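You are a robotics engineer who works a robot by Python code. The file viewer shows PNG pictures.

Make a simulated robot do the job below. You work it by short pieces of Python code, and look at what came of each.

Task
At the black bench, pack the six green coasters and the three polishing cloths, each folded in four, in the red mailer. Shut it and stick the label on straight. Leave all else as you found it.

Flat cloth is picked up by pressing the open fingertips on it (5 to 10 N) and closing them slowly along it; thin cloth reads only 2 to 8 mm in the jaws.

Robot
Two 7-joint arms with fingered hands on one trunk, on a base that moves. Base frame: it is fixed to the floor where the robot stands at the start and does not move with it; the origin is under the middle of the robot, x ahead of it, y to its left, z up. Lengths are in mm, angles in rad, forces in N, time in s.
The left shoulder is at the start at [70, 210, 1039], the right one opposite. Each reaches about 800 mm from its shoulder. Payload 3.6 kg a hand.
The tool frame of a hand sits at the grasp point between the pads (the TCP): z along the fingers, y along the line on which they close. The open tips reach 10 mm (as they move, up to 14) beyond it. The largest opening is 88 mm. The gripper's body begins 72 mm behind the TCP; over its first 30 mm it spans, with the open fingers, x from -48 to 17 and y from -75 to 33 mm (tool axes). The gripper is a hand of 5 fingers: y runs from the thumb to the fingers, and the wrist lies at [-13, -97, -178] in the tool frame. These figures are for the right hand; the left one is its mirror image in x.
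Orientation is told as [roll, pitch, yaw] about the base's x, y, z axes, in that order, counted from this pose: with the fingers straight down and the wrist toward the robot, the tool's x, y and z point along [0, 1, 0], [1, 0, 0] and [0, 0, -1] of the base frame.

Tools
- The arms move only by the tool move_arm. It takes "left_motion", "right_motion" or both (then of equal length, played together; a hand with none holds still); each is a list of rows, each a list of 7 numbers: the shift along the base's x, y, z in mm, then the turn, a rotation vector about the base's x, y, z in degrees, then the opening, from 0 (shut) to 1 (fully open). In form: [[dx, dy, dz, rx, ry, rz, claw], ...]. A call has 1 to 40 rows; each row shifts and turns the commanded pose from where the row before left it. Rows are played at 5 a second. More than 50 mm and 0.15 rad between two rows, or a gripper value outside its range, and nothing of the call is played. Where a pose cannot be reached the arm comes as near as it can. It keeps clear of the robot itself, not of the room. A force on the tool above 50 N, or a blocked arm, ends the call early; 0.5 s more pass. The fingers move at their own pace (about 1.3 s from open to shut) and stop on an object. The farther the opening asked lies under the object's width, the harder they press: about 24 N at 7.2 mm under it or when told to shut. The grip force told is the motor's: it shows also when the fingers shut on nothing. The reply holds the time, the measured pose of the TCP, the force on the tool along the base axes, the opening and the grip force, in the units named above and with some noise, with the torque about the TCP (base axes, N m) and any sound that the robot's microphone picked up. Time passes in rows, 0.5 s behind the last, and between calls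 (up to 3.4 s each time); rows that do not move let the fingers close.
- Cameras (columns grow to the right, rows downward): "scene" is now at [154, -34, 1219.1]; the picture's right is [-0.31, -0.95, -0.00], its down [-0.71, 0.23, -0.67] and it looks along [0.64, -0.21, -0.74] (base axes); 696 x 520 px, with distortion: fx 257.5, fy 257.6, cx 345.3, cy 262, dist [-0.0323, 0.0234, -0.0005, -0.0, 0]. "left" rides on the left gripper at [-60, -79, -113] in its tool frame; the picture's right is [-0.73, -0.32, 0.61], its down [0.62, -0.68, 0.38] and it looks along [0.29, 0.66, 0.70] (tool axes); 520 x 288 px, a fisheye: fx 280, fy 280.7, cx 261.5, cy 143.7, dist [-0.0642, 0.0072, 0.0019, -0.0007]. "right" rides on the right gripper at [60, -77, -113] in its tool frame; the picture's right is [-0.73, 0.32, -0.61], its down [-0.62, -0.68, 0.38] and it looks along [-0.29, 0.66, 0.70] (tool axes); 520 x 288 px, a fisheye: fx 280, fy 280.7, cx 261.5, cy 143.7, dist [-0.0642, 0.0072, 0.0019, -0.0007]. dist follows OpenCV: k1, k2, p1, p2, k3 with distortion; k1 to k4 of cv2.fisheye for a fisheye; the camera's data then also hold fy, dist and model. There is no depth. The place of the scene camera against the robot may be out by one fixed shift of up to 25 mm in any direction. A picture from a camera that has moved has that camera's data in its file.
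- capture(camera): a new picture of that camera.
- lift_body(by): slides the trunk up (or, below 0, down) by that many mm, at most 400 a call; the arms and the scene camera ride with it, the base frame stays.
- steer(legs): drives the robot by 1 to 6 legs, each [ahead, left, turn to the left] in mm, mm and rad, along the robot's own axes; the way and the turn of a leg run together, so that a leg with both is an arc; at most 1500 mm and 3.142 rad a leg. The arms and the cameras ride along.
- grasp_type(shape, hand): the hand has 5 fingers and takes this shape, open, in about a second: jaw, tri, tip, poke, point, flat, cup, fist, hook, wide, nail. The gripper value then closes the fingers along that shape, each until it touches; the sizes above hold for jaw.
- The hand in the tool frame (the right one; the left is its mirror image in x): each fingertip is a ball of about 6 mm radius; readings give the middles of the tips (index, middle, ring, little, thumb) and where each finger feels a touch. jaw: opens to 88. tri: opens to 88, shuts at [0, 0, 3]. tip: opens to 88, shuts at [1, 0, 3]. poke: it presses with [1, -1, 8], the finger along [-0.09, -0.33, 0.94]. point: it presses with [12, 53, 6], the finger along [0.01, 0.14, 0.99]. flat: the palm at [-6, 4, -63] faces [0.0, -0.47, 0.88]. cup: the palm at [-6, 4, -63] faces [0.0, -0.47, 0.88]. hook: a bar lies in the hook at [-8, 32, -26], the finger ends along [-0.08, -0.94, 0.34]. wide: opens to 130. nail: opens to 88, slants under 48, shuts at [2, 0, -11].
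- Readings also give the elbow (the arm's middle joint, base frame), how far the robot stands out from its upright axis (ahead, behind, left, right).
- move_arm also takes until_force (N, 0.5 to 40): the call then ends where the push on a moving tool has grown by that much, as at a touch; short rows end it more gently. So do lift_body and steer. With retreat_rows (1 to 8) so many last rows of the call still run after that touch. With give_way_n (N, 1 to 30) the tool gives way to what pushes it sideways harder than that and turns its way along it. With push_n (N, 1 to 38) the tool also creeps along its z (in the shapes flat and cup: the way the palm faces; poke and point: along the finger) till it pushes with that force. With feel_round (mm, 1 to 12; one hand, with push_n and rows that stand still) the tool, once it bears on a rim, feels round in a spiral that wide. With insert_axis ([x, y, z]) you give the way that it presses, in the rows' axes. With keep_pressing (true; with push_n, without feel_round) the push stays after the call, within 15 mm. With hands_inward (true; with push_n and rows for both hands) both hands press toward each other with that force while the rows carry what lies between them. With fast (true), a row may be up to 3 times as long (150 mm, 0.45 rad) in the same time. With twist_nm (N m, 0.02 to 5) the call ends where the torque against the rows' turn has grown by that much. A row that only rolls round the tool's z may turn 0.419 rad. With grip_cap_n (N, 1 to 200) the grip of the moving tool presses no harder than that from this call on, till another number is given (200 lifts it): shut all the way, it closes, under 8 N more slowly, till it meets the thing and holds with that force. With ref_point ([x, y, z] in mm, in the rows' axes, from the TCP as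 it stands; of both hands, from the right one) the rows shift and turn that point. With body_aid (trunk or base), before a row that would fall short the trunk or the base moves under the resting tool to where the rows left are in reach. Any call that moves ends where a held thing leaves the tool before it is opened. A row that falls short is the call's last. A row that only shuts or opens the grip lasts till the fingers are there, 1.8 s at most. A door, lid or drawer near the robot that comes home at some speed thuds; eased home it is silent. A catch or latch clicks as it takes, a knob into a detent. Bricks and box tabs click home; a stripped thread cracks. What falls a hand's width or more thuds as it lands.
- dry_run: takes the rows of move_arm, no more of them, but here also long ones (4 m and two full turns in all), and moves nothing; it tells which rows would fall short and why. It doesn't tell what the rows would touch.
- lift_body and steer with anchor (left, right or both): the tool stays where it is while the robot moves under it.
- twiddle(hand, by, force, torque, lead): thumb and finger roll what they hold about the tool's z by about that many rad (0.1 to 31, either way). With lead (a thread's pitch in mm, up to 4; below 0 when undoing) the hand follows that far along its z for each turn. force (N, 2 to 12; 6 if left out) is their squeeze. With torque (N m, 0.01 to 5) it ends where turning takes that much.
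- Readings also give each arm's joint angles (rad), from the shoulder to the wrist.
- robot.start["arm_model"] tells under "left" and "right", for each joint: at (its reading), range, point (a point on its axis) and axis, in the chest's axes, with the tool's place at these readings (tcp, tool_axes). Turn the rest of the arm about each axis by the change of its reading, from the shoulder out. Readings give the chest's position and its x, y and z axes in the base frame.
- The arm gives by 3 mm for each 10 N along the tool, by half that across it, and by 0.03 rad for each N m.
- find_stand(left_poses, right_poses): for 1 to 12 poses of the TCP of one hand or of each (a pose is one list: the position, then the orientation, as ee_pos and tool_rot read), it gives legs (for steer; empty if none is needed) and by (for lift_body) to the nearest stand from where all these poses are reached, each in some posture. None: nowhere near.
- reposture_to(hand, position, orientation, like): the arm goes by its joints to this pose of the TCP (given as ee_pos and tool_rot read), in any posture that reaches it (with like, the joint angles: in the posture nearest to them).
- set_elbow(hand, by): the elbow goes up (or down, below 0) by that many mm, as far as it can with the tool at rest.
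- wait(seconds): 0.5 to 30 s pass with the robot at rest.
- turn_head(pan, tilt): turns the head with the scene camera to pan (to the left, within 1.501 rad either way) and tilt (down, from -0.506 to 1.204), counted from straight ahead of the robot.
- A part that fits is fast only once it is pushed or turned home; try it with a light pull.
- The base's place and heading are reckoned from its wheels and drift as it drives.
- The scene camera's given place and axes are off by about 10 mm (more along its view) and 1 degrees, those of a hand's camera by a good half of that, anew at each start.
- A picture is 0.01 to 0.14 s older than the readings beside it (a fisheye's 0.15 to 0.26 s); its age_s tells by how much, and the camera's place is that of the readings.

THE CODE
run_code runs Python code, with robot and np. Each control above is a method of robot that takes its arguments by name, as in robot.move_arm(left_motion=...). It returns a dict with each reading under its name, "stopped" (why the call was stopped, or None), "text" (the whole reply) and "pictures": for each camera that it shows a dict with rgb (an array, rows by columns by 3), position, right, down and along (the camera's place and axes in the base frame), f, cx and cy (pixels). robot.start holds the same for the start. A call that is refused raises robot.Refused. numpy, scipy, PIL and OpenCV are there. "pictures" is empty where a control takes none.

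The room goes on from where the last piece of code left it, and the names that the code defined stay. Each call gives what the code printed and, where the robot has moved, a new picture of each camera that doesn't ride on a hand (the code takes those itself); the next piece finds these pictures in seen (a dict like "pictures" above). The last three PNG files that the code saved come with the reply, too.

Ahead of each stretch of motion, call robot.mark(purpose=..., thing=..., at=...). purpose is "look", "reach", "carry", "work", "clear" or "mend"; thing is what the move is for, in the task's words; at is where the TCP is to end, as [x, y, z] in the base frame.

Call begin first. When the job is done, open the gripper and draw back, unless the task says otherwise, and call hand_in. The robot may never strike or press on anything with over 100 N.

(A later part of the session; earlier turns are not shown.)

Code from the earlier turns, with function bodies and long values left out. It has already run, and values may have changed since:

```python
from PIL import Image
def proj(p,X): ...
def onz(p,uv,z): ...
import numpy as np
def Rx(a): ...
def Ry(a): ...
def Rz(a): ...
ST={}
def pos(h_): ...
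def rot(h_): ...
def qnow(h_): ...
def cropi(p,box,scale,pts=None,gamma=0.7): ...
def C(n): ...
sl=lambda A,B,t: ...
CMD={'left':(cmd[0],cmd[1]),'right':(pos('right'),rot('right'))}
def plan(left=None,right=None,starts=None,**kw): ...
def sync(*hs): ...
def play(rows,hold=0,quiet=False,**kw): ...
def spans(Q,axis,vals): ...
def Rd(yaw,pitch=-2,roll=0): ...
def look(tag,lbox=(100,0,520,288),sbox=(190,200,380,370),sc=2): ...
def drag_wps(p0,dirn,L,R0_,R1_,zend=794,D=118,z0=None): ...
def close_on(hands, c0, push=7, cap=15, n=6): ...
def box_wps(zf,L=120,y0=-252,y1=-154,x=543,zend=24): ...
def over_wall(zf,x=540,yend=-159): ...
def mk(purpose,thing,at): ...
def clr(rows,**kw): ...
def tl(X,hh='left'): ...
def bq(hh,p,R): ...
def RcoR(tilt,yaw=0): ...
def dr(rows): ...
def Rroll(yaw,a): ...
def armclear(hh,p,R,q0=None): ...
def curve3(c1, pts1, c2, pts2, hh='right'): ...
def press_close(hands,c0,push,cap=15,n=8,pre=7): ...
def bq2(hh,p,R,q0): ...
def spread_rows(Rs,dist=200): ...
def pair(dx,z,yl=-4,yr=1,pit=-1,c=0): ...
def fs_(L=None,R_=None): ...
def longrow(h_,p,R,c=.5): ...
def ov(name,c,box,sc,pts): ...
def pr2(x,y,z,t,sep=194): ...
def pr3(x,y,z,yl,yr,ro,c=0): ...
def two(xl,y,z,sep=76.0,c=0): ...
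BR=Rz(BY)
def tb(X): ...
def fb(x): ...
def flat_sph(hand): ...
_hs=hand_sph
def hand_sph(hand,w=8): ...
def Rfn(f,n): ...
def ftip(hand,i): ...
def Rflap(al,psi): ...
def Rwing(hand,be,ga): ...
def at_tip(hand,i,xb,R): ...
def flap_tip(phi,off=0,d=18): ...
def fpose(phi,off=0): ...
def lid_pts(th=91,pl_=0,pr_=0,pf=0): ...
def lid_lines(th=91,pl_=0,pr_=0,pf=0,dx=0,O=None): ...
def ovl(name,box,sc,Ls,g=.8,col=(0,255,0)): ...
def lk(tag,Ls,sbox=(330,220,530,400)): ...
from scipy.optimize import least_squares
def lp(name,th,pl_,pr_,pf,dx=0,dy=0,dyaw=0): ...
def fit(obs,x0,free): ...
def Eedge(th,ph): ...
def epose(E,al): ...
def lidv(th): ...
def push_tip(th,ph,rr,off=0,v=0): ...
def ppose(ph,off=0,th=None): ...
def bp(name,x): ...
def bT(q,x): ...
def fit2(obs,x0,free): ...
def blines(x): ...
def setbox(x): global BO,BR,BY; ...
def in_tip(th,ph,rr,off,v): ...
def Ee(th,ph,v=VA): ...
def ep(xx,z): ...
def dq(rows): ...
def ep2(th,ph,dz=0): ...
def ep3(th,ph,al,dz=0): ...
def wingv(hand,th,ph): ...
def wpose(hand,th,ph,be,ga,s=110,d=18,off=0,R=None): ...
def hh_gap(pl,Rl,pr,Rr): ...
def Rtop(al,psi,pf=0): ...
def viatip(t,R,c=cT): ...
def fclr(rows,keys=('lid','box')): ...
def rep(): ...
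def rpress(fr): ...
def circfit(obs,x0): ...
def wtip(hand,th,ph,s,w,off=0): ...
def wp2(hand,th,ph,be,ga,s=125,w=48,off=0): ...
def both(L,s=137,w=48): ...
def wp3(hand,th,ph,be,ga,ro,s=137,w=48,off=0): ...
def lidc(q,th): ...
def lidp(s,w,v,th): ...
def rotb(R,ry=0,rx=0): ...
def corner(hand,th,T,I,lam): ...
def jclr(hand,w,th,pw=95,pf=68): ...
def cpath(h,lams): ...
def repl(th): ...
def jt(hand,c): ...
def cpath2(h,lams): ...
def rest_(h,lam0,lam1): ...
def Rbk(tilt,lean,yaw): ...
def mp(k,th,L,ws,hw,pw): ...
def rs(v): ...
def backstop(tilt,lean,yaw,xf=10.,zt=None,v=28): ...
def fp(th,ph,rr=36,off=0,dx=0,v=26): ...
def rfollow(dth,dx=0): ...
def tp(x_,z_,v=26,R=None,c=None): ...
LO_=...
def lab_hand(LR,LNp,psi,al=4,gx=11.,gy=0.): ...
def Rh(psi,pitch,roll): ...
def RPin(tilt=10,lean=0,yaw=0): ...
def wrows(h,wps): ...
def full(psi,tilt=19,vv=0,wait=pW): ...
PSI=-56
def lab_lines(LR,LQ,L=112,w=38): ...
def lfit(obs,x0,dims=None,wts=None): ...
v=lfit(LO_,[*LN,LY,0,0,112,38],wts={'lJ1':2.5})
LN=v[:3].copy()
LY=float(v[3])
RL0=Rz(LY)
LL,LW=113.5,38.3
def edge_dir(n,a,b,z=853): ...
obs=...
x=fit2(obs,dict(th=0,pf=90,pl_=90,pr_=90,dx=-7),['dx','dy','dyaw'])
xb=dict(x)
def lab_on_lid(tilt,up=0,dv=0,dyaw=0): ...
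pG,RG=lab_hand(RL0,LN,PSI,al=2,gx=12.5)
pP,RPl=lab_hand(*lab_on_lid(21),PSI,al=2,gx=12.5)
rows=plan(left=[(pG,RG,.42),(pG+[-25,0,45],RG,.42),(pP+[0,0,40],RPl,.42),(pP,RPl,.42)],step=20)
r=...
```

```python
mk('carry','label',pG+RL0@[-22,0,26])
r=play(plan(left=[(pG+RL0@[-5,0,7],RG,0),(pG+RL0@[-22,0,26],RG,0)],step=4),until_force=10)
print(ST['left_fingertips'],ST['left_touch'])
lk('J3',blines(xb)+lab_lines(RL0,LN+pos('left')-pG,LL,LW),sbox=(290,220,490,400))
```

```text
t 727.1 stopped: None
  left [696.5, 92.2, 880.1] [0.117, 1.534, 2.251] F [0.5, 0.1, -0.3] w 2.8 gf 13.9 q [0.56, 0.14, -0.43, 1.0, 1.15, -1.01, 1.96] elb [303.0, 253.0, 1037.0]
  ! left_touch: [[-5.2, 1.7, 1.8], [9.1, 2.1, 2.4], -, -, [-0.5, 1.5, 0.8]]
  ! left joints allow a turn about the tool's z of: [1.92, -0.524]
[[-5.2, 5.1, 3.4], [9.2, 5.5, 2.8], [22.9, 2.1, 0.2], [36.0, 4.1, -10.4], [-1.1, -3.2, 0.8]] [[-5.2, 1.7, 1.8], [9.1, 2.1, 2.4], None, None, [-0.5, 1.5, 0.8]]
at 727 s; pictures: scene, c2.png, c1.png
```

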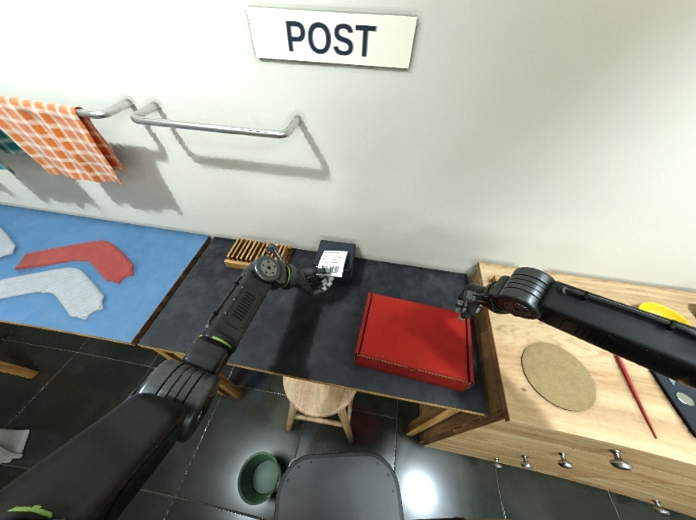

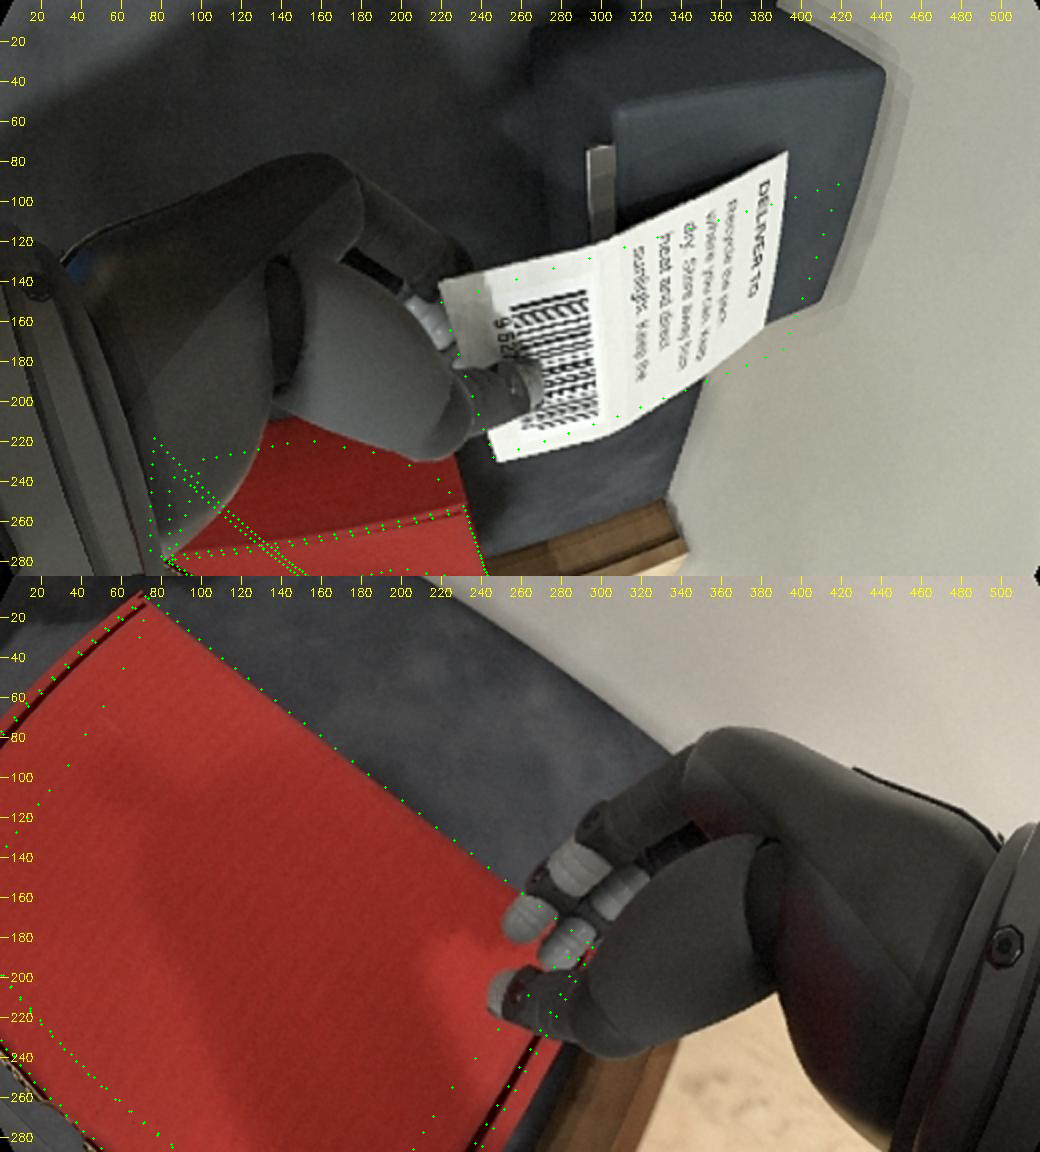

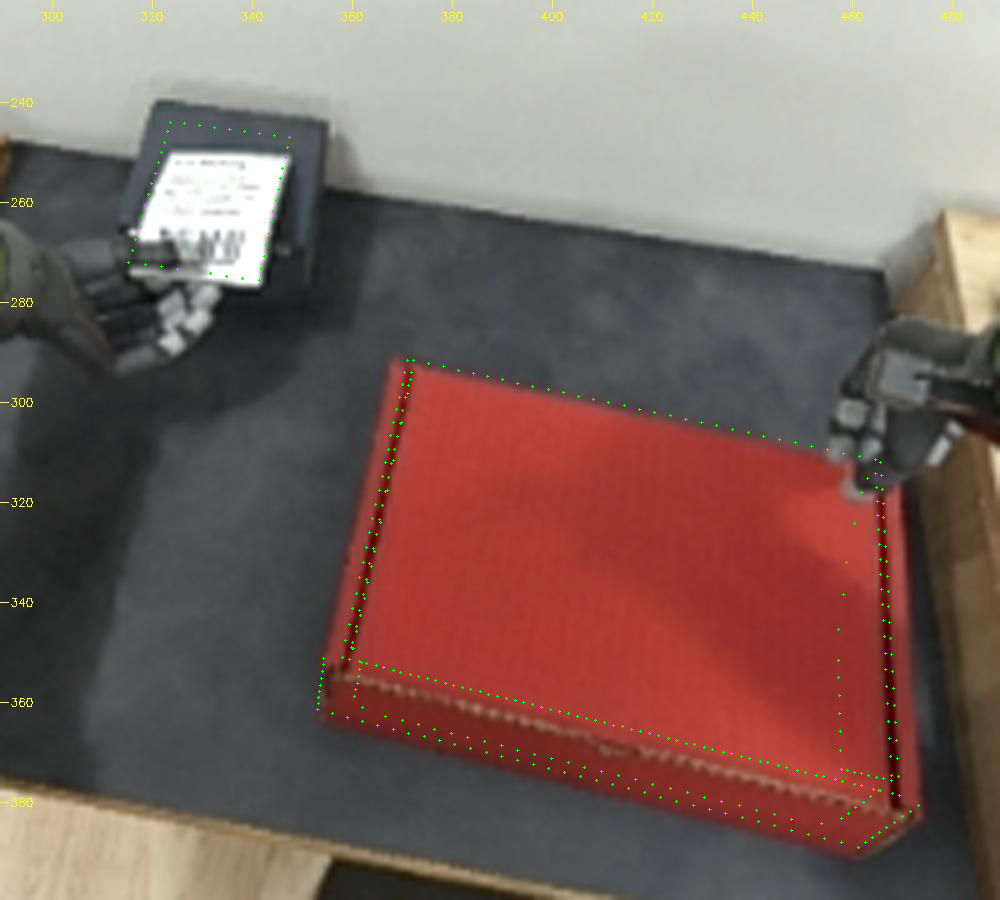

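```python
LRh=BR.copy();pHv,RHv=lab_hand(LRh,fb([-89-LL/2+2,0,66]),PSI,al=2,gx=12.5)
wp=[(pG+RL0@[-48,0,62],RG,0),(pHv+BR@[45,120,12],sl(RG,RHv,.6),0),(pHv,RHv,0)]
rows=plan(left=wp,step=22)
print([round(float(np.linalg.norm(np.array(w[0])-pos('right')))) for w in wp])
if dr(rows):
    mk('carry','label',pHv)
    r=play(rows,hold=3)
lk('J4',blines(xb),sbox=(320,240,520,420))
```

```text
[357, 220, 130]
17 every row is in reach
t 731.2 stopped: None
  left [513.2, -150.7, 922.9] [0.066, 1.532, 2.119] F [0.1, 1.2, 0.2] w 2.8 gf 14.1 q [0.13, -0.02, -0.81, 1.73, 0.48, -1.03, 2.65] elb [189.0, 172.0, 979.0]
  ! left_mean force: [0.47, 0.59, 0.07]
  ! left_touch: [[-4.6, 1.3, 1.9], [9.4, 1.7, 1.0], -, -, [-0.8, 1.2, 0.6]]
  ! right_mean force: [-0.1, -1.42, -1.08]
  ! left joints allow a turn about the tool's z of: [1.222, -0.698]
at 731 s; pictures: scene, c2.png, c1.png
```

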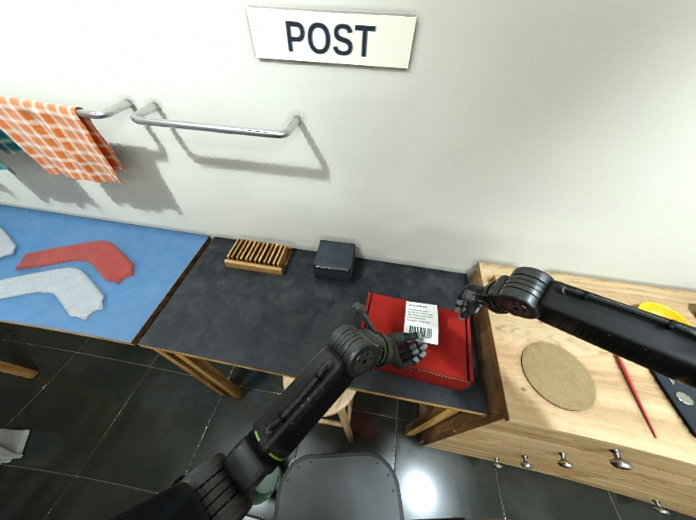

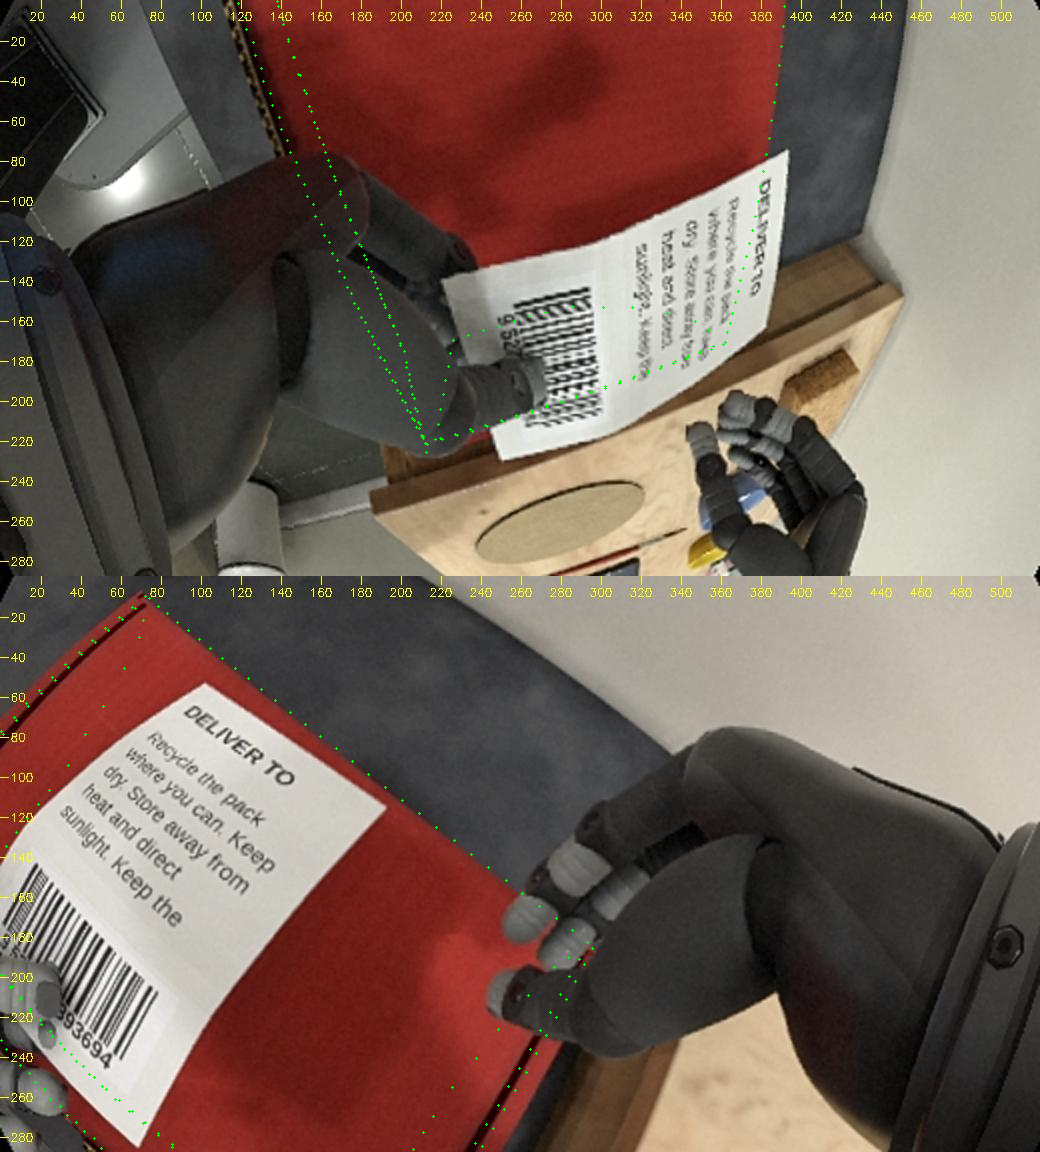

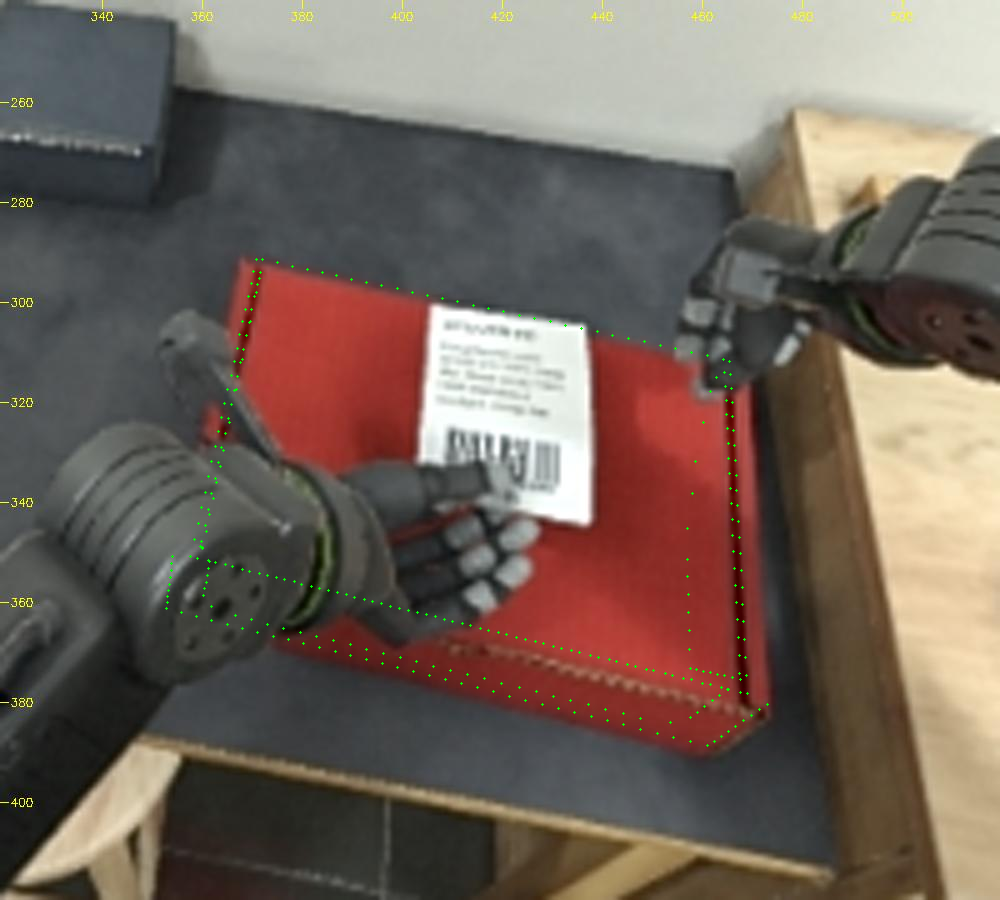

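```python
Image.fromarray(np.hstack([cropi('lJ4',(200,60,410,240),3,None,1),cropi('rJ4',(0,40,210,288),3,None,1)[:540]])).save('c2.png')
def tri3(ob,x0=(-80,0,50)):
    v=least_squares(lambda v:np.concatenate([np.ravel(proj(C(n),fb(v)))[:2]-np.array(uv) for n,uv in ob]),x0);return v.x,v.fun
Q={}
for k,ob in dict(FL=[('lJ4',(394,74.5)),('rJ4',(102,53.5)),('sJ4',(405.3,300.3))],FR=[('lJ4',(382,164)),('rJ4',(193,115.5)),('sJ4',(437,304.5))],NR=[('lJ4',(249.5,229.5)),('rJ4',(68.5,285)),('sJ4',(437.8,344.5))],KR=[('lJ4',(308,214)),('rJ4',(103,222))]).items():
    Q[k],f_=tri3(ob);print(k,Q[k].round(1),f_.round(1))
print(Q['FL']-Q['FR'],Q['FR']-Q['NR'],tb(pos('left')+rot('left')@[0,0,3]))
# chain model: 3 rigid strips
def lchain(v):
    LR=Rz(v[3])@Rx(v[4]);P=[np.zeros(3)]
    for a in v[5:8]:P.append(P[-1]+LL/3*np.array([np.cos(np.radians(a)),0,-np.sin(np.radians(a))]))
    return {n+s_:v[:3]+LR@(p+[0,sg*LW,0]) for n,p in zip('NKMF',P) for s_,sg in(('L',1),('R',-1))}
def cfit(ob,x0):
    s=least_squares(lambda v:np.concatenate([np.ravel(proj(C(n),fb(lchain(v)[k])))[:2]-np.array(uv) for k,n,uv in ob]+[[.05*(v[7]-v[6]-4)]]),x0,loss='soft_l1');print(s.x.round(1),s.fun.round(0));return s.x
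ob=[('FL','lJ4',(394,74.5)),('FL','rJ4',(102,53.5)),('FL','sJ4',(405.3,300.3)),('FR','lJ4',(382,164)),('FR','rJ4',(193,115.5)),('FR','sJ4',(437,304.5)),('NR','lJ4',(249.5,229.5)),('NR','rJ4',(68.5,285)),('NR','sJ4',(437.8,344.5)),('NL','lJ4',(220.5,139.5)),('KR','lJ4',(308,214)),('KR','rJ4',(103,222))]
vL=cfit(ob,[-143,0,66,0,0,0,15,20]);print({k:p.round(0).tolist() for k,p in lchain(vL).items()})
```

```text
FL [-33.8  38.1  45.6] [-0.6 -0.   0.1 -0.6  0.8  0. ]
FR [-33.2 -36.4  55.9] [-0.1  0.1  0.1  0.  -0.5 -0.2]
NR [-142.7  -35.8   69.4] [-0.  -0.3  0.   0.5 -1.  -1.7]
KR [-105.5  -34.5   73.4] [-2.6  1.3  0.9 -1.8]
[ -0.64  74.53 -10.31] [109.53  -0.6  -13.46] [-130.89    0.22   66.78]
[-142.9    2.1   65.5    0.4   -6.8   -4.9    2.8   25.6] [ 0. -1. -1. -2.  1. -0. -1. -0.  1.  1. -0. -0.  0.  1. -0.  1. -1. -2. -1. -1. -2.  1.  3. -1.  1.]
{'NL': [-143.0, 40.0, 61.0], 'NR': [-143.0, -36.0, 70.0], 'KL': [-105.0, 41.0, 64.0], 'KR': [-105.0, -35.0, 73.0], 'ML': [-68.0, 41.0, 62.0], 'MR': [-67.0, -35.0, 71.0], 'FL': [-34.0, 39.0, 46.0], 'FR': [-33.0, -37.0, 55.0]}
at 731 s; pictures: c2.png
```

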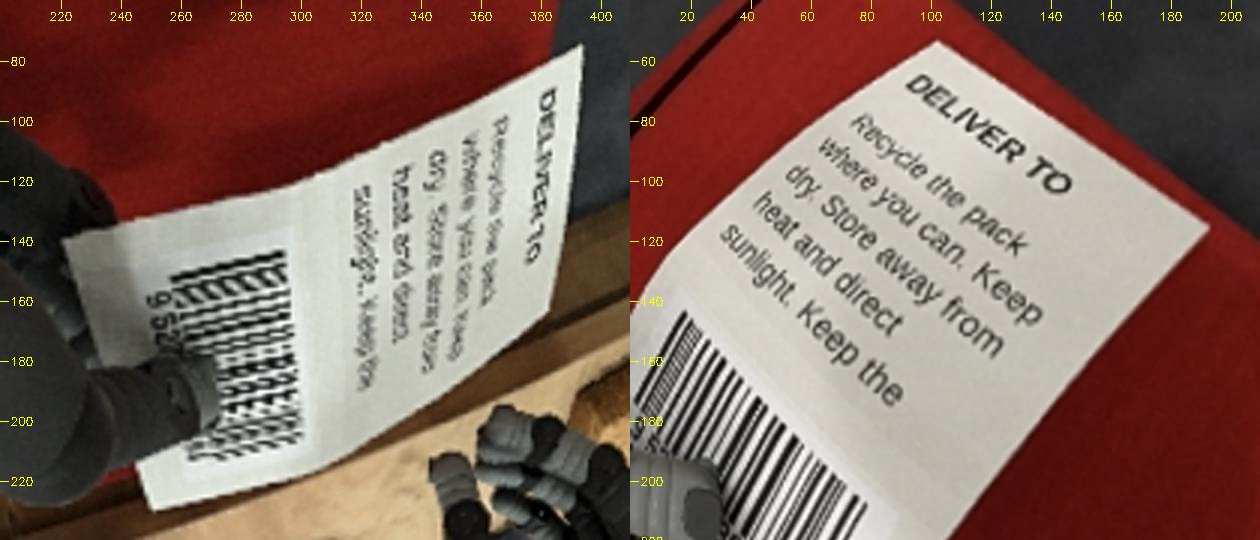

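```python
sync('left');pc,Rc=CMD['left'];g=tb(pc+Rc@[0,0,3])
def labpose(pitch,gx,gv,gz,roll=7.3,yaw=-.4):
    Rb=Ry(pitch)@Rx(roll)@Rz(yaw);R=BR@Rb@BR.T@Rc;p=fb([gx,gv,gz])-R@[0,0,3]
    pts={k:(Rb@(q-g)+[gx,gv,gz]).round(0).tolist() for k,q in lchain(vL).items()}
    return p,R,pts
for pitch in(6,9,12):
    p,R,pts=labpose(pitch,-131,0,23)
    lows=[]
    for w in(2,10):
        S=_hs('left',w);Wd=tb(p+S[:,:3]@R.T);on=(Wd[:,0]>-190)&(Wd[:,1]<150);lows+=[(Wd[on,2]-S[on,3]).min().round(1)]
    print(pitch,lows,pts['FL'],pts['FR'],pts['NL'],pts['NR'],dq(plan(left=[(p,R,0),(p+BR@[-45,8,8],R,0)],step=10)))
print(np.round(qnow('right'),2),ST['right_fingertips'])
for a in[(10,0,0),(14,0,0),(10,0,15)]:
    R=RPin(*a);ps=[fb([xx,vv,-4+8])-R@[0,6,3] for xx,vv in((-48,0),(-135,0))]
    print(a,dq(plan(right=[(ps[0]+[0,0,20],R,.1),(ps[0],R,.1),(ps[1],R,.1)],step=20)),[tb(ps[0]+R@np.array(t)).round(0).tolist() for t in ST['right_fingertips']])
```

```text
6 [np.float64(-10.8), np.float64(-12.0)] [-36.0, 40.0, -3.0] [-36.0, -36.0, -3.0] [-143.0, 40.0, 24.0] [-143.0, -36.0, 23.0] OK
9 [np.float64(-10.0), np.float64(-11.2)] [-37.0, 40.0, -8.0] [-37.0, -36.0, -8.0] [-143.0, 40.0, 24.0] [-143.0, -36.0, 24.0] OK
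12 [np.float64(-9.2), np.float64(-10.3)] [-39.0, 40.0, -13.0] [-39.0, -36.0, -13.0] [-143.0, 40.0, 25.0] [-143.0, -36.0, 24.0] OK
[ 0.71  1.25 -1.15  1.98  0.83 -0.98  1.17] [[4.7, 10.6, 2.7], [-9.1, 9.0, 4.0], [-22.9, 10.4, 0.5], [-36.3, 12.6, -9.8], [-0.2, -11.6, 2.1]]
(10, 0, 0) OK [[-43.0, 5.0, 3.0], [-45.0, -9.0, 2.0], [-43.0, -23.0, 6.0], [-39.0, -36.0, 15.0], [-65.0, -0.0, 8.0]]
(14, 0, 0) OK [[-43.0, 5.0, 3.0], [-45.0, -9.0, 2.0], [-43.0, -23.0, 5.0], [-38.0, -36.0, 15.0], [-65.0, -0.0, 9.0]]
(10, 0, 15) OK [[-45.0, 6.0, 3.0], [-43.0, -8.0, 2.0], [-37.0, -21.0, 6.0], [-30.0, -33.0, 15.0], [-65.0, -5.0, 8.0]]
at 731 s; pictures: scene
```

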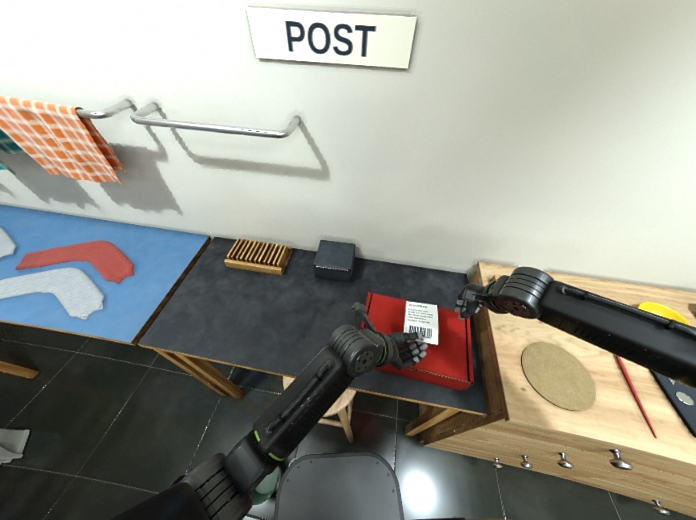

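```python
p,R,pts=labpose(14,-125,-1,34);print(pts)
p1,R1,_=labpose(14,-125,-1,46)
rows=plan(left=[(p1,R1,0),(p,R,0)],step=6,rstep=3)
if dr(rows):
    mk('carry','label',p)
    r=play(rows,hold=2,until_force=5)
lk('J5',blines(xb)+lab_lines(BR,fb([-89-LL/2,0,-4]),LL,LW),sbox=(320,240,520,420))
```

```text
{'NL': [-137.0, 39.0, 36.0], 'NR': [-137.0, -37.0, 36.0], 'KL': [-99.0, 39.0, 30.0], 'KR': [-100.0, -37.0, 30.0], 'ML': [-63.0, 39.0, 19.0], 'MR': [-63.0, -37.0, 19.0], 'FL': [-34.0, 39.0, -5.0], 'FR': [-34.0, -37.0, -5.0]}
9 every row is in reach
t 733.6 stopped: None
  left [519.0, -152.7, 890.1] [0.469, 1.264, 2.496] F [0.0, -0.5, 0.9] w 0.7 gf 13.4 q [0.36, -0.0, -0.96, 1.58, 0.59, -1.19, 2.88] elb [251.0, 186.0, 999.0]
  ! left_mean force: [-0.08, -0.69, 0.65]
  ! left_touch: [[-3.6, 1.2, 2.2], [8.5, 0.8, 1.6], -, -, [0.4, 0.8, 1.5]]
  ! right_mean force: [0.4, -1.49, -1.02]
  ! left joints allow a turn about the tool's z of: [1.92, -0.698]
at 734 s; pictures: scene, c2.png, c1.png
```

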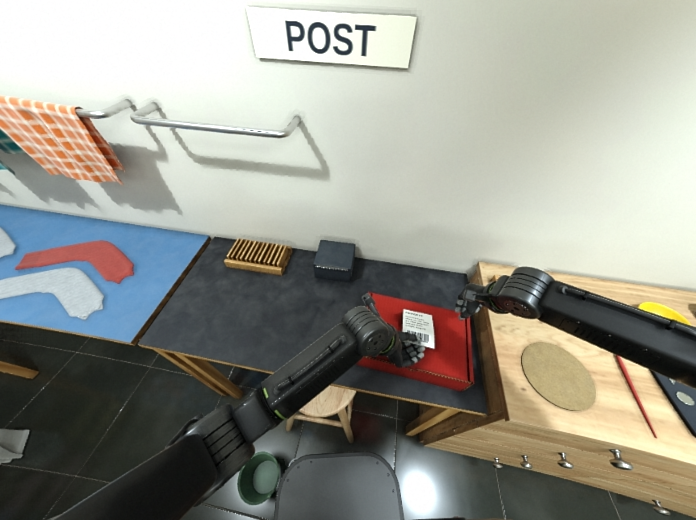

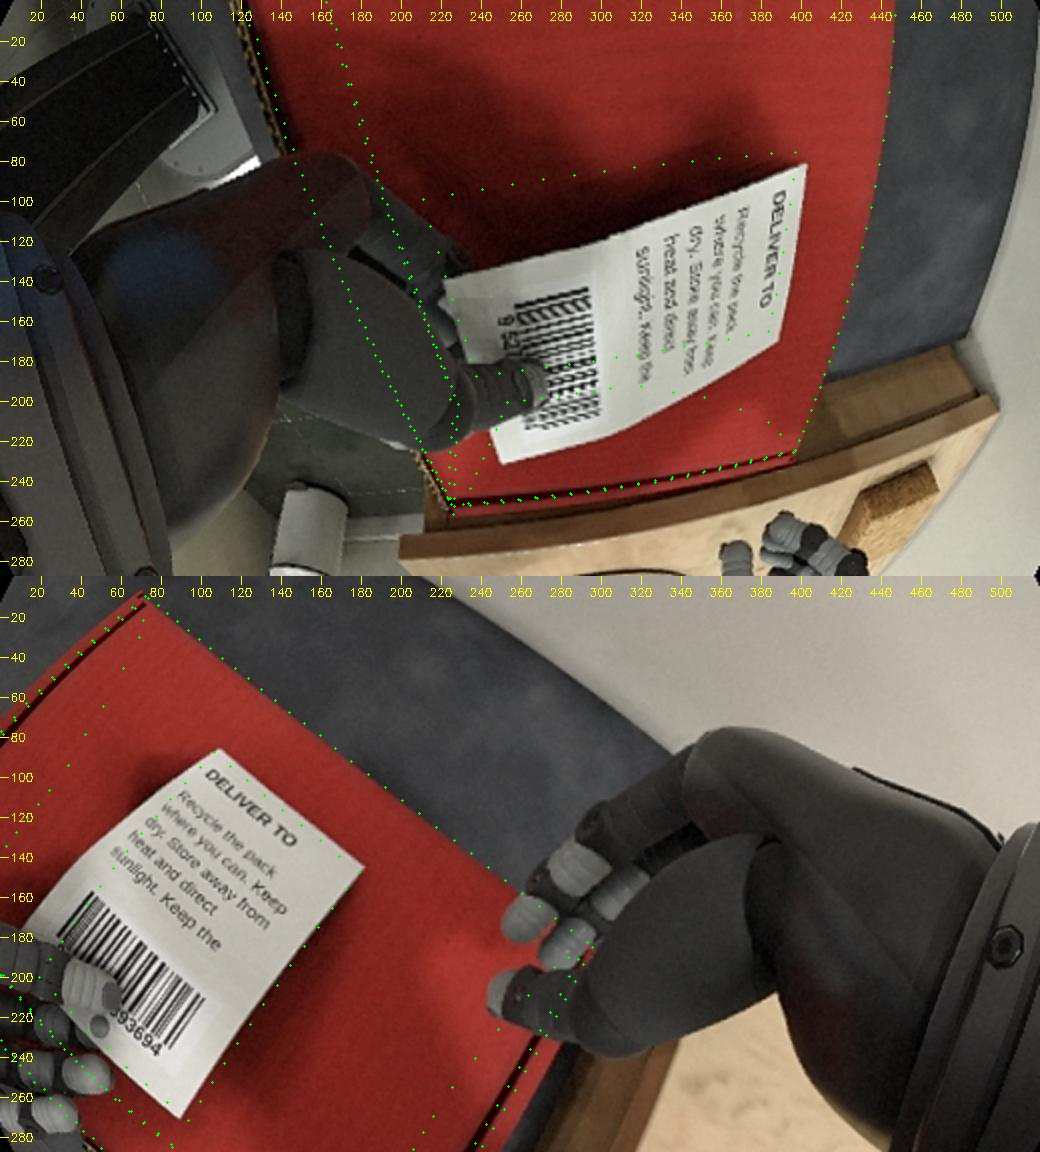

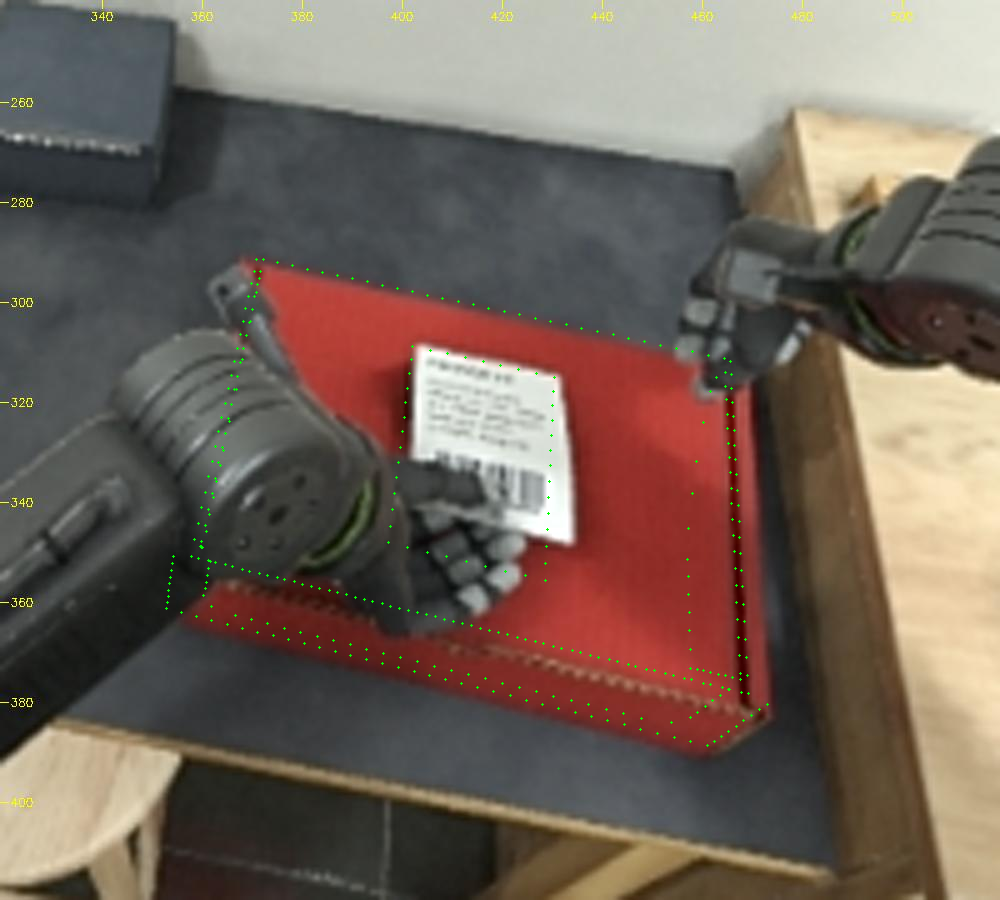

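```python
for k,ob in dict(FL=[('lJ5',(403,82)),('rJ5',(109,86)),('sJ5',(402.7,308.6))],FR=[('lJ5',(388.5,170)),('rJ5',(182,145.5)),('sJ5',(431.8,314.3))],NR=[('lJ5',(250.5,232)),('rJ5',(89.5,271.5)),('sJ5',(434.5,348.3))]).items():
    Q[k],f_=tri3(ob);print(k,Q[k].round(1),f_.round(1))
d=Q['FL']-Q['FR'];e=Q['FR']-Q['NR'];print(np.degrees(-np.arctan2(d[0],d[1])).round(1),np.degrees(np.arctan2(e[1],e[0])).round(1))
print(edge_dir('rJ5',(109,86),(182,145.5),855),edge_dir('rJ1',(75,13),(260,159),855),edge_dir('lJ5',(403,82),(388.5,170),855),edge_dir('lJ5',(447,0),(415,186),855))
sync('right');RPn=RPin(16,0,0);cF=np.array([-2,10,3.3]);ZL=float((Q['FL'][2]+Q['FR'][2])/2)
def rp(x_,v_,z_,R=None): R=RPn if R is None else R;return (fb([x_,v_,z_+6.2])-R@cF,R,.1)
wp=[rp(-42,-30,ZL+42),rp(-42,0,ZL+20)]
rows=plan(right=wp,step=18);dr(rows);clr(rows)
S=_hs('right',9);w=rp(-42,0,ZL);A=_hs('left',2);a=pos('left')+A[:,:3]@rot('left').T;b=w[0]+S[:,:3]@w[1].T
print('hand gap',(np.linalg.norm(a[:,None]-b[None],axis=2)-A[:,3][:,None]-S[:,3][None]).min())
```

```text
FL [-31.3  36.7   0.9] [-0.5 -0.1  0.1 -0.5  0.8 -0.4]
FR [-30.9 -38.6   0.6] [-0.6  0.1  0.3 -0.4 -0.4 -0.1]
NR [-137.7  -38.4   35.8] [-0.9  0.1  0.6 -0.2 -0.6 -1.6]
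0.3 -0.1
(-6.2, [-31.0, 37.0, -1.0], [-31.0, -39.0, -1.0]) (-6.4, [-1.0, 126.0, -1.0], [-1.0, -93.0, -1.0]) (-6.1, [-30.0, 36.0, -1.0], [-29.0, -40.0, -1.0]) (-5.2, [0.0, 90.0, -1.0], [3.0, -69.0, -1.0])
8 every row is in reach
   near ('right', 'lid') 20 mm at row 8 [603.0, -157.0, 883.0]
   near ('left', 'right') 29 mm at row 8 [546.0, -32.0, 994.0]
{'r:box': (39, 8), 'r:lid': (20, 8), 'l:right': (29, 8)}
hand gap 21.712721370996988
at 734 s; pictures: scene
```

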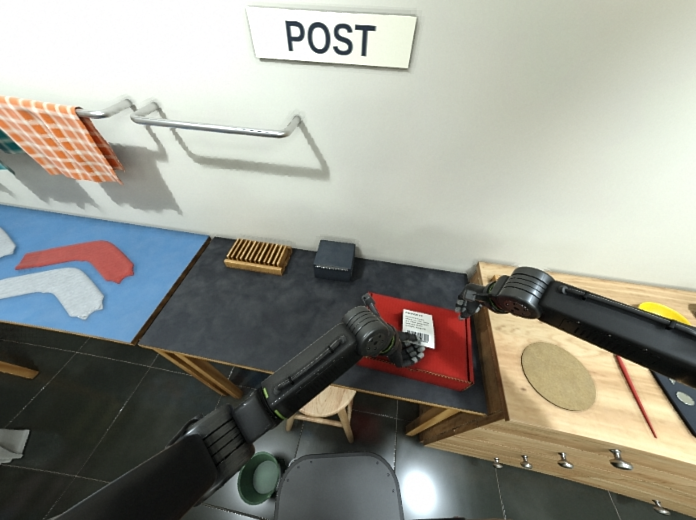

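```python
mk('reach','label',rp(-42,0,ZL)[0])
r=play(rows,quiet=True)
if not r['stopped']:
    mk('work','label',rp(-42,0,ZL)[0])
    r=play(plan(right=[rp(-42,0,ZL+6),rp(-42,0,ZL-11)],step=3,ease=False),until_force=8,quiet=True);print(r['stopped'])
rep();lk('J6',lab_lines(BR,fb([-31-LL,-1,0]),LL,LW),sbox=(320,240,520,420))
```

```text
stopped in row 11 (right hand): the force on the tool changed by as much as was asked; the commanded pose now lies on the row's line, as far along as the tool got
left [-126.4    1.1   34.1] [ 0.9 -1.2 -0.9] [[-121.0, 2.0, 31.0], [-132.0, -5.0, 34.0], [-126.0, 0.0, 33.0]] tips [[-122.0, 3.0, 28.0], [-133.0, -6.0, 31.0], [-145.0, -12.0, 37.0], [-162.0, -10.0, 39.0], [-124.0, 1.0, 36.0]]
right [-50.5   2.1  11.2] [-1.4  0.   3.9] [[-44.0, 8.0, -0.0], [-45.0, -4.0, -1.0]] tips [[-42.0, 7.0, 6.0], [-41.0, -7.0, 5.0], [-41.0, -21.0, 8.0], [-36.0, -34.0, 17.0], [-62.0, 2.0, 12.0]]
at 738 s; pictures: scene, c2.png, c1.png
```

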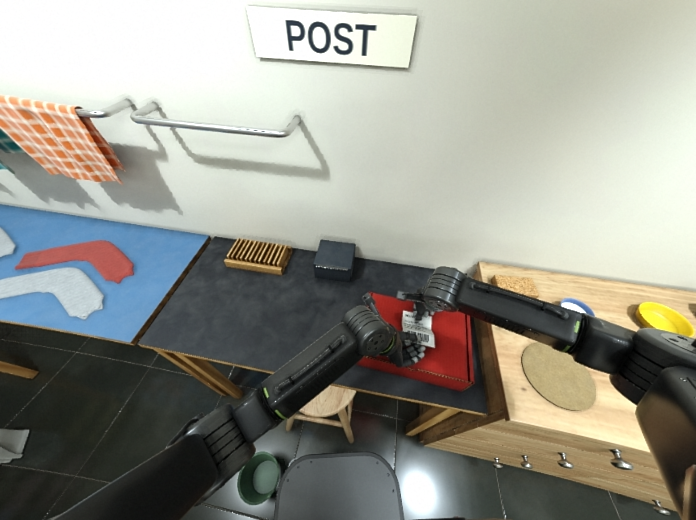

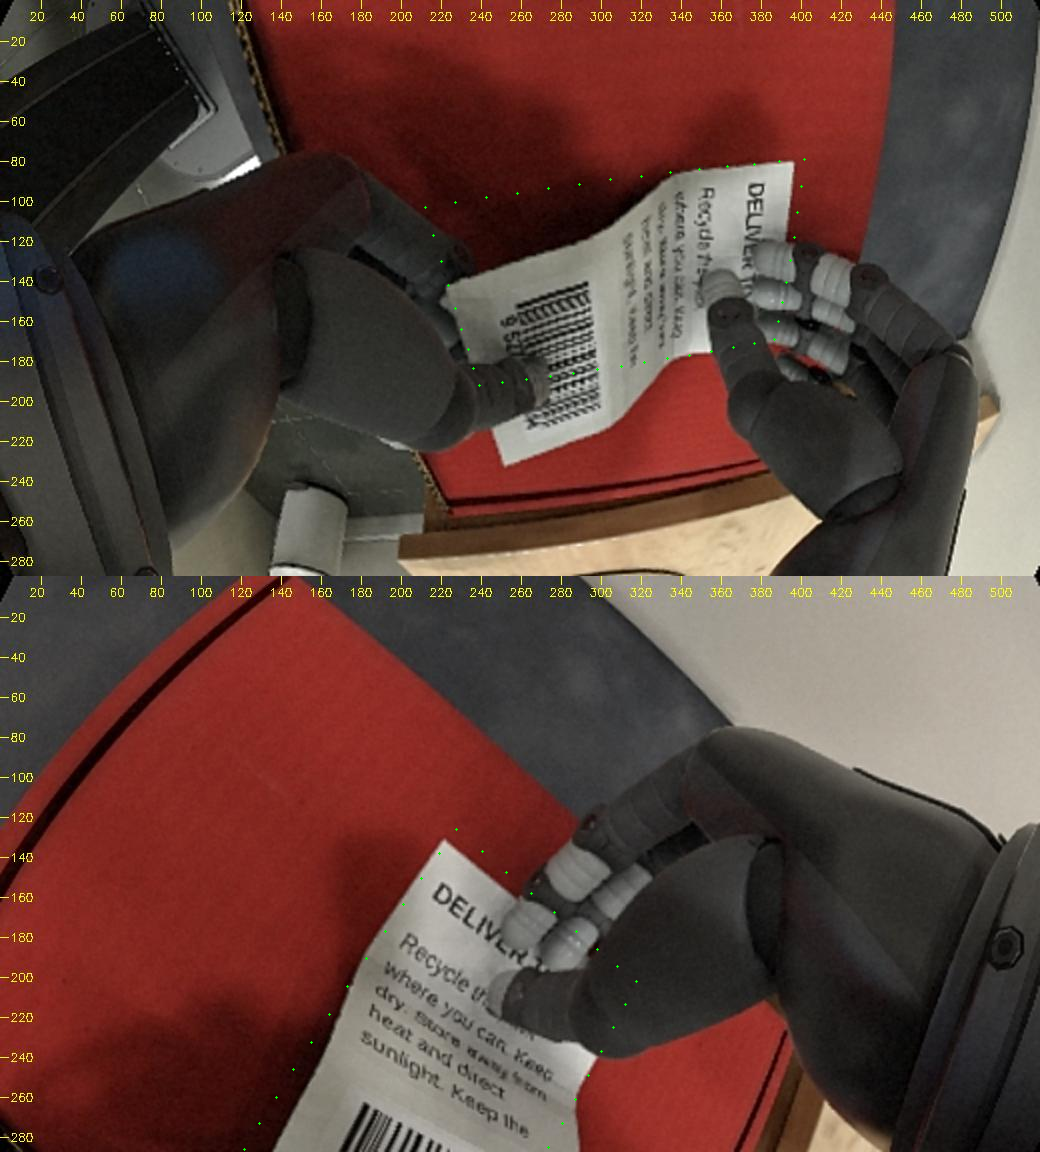

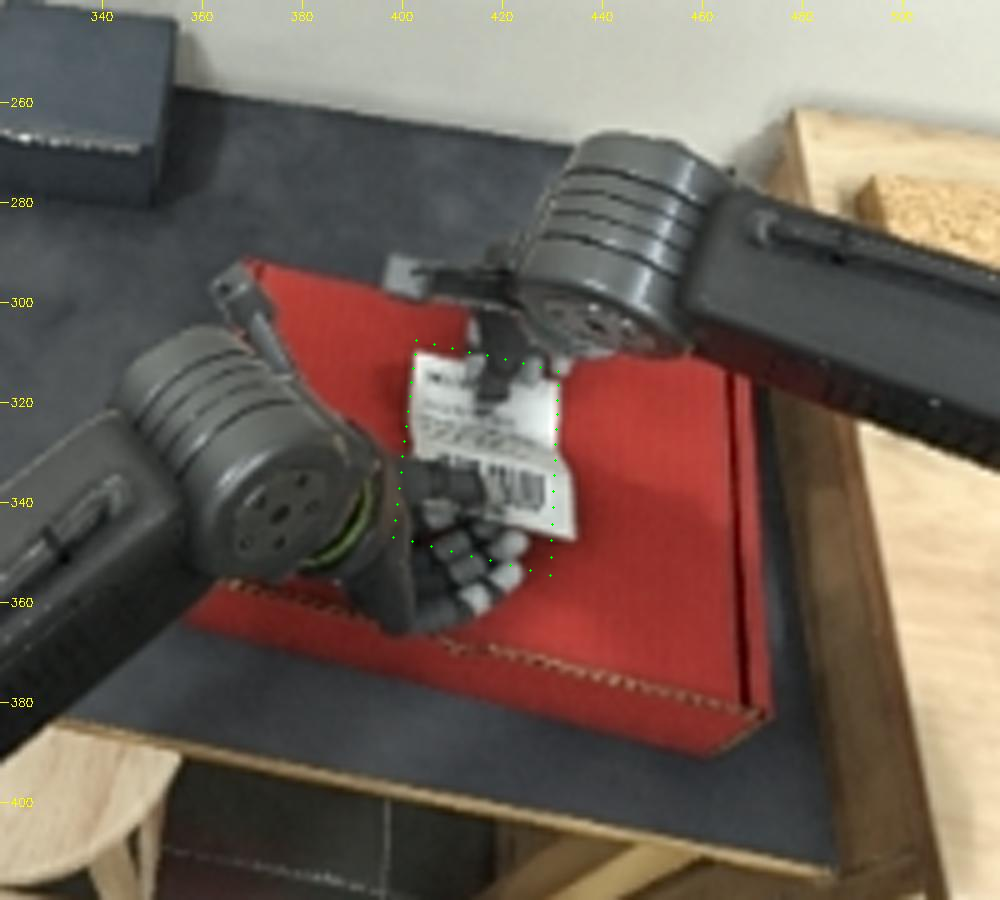

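```python
sync('left');pl0,Rl0=CMD['left'];pr0,Rr0=CMD['right']
mk('clear','label',pl0+BR@[-60,150,70])
r=play({'left_motion':[[0,0,2,0,0,0,.08],[0,0,2,0,0,0,.16],[0,0,0,0,0,0,.16],[0,0,0,0,0,0,.16]],'right_motion':[[0,0,-.8,0,0,0,.1],[0,0,-.8,0,0,0,.1],[0,0,0,0,0,0,.1],[0,0,0,0,0,0,.1]]},grip_cap_n=200,quiet=True);print(r['stopped'],ST['left_grip_width'])
rows=plan(left=[(pl0+BR@[-18,3,4],Rl0,.16),(pl0+BR@[-42,14,8],Rl0,.2)],step=7,ease=False)
if dr(rows): r=play(rows,quiet=True);print(r['stopped'])
rep();lk('J7',lab_lines(BR,fb([-35-LL,-1,0]),LL,LW),sbox=(320,240,520,420))
```

```text
None 15.6
7 every row is in reach
None
left [-168.8   15.2   42.6] [ 0.4 -0.8  0.2] [[-163.0, 18.0, 30.0]] tips [[-167.0, 18.0, 27.0], [-178.0, 11.0, 30.0], [-191.0, 5.0, 32.0], [-208.0, 7.0, 34.0], [-164.0, 11.0, 57.0]]
right [-51.3   2.1  11.5] [-1.7 -0.6  7.9] [[-43.0, 9.0, -2.0]] tips [[-43.0, 7.0, 7.0], [-42.0, -7.0, 6.0], [-41.0, -21.0, 8.0], [-37.0, -34.0, 17.0], [-63.0, 2.0, 12.0]]
at 742 s; pictures: scene, c2.png, c1.png
```

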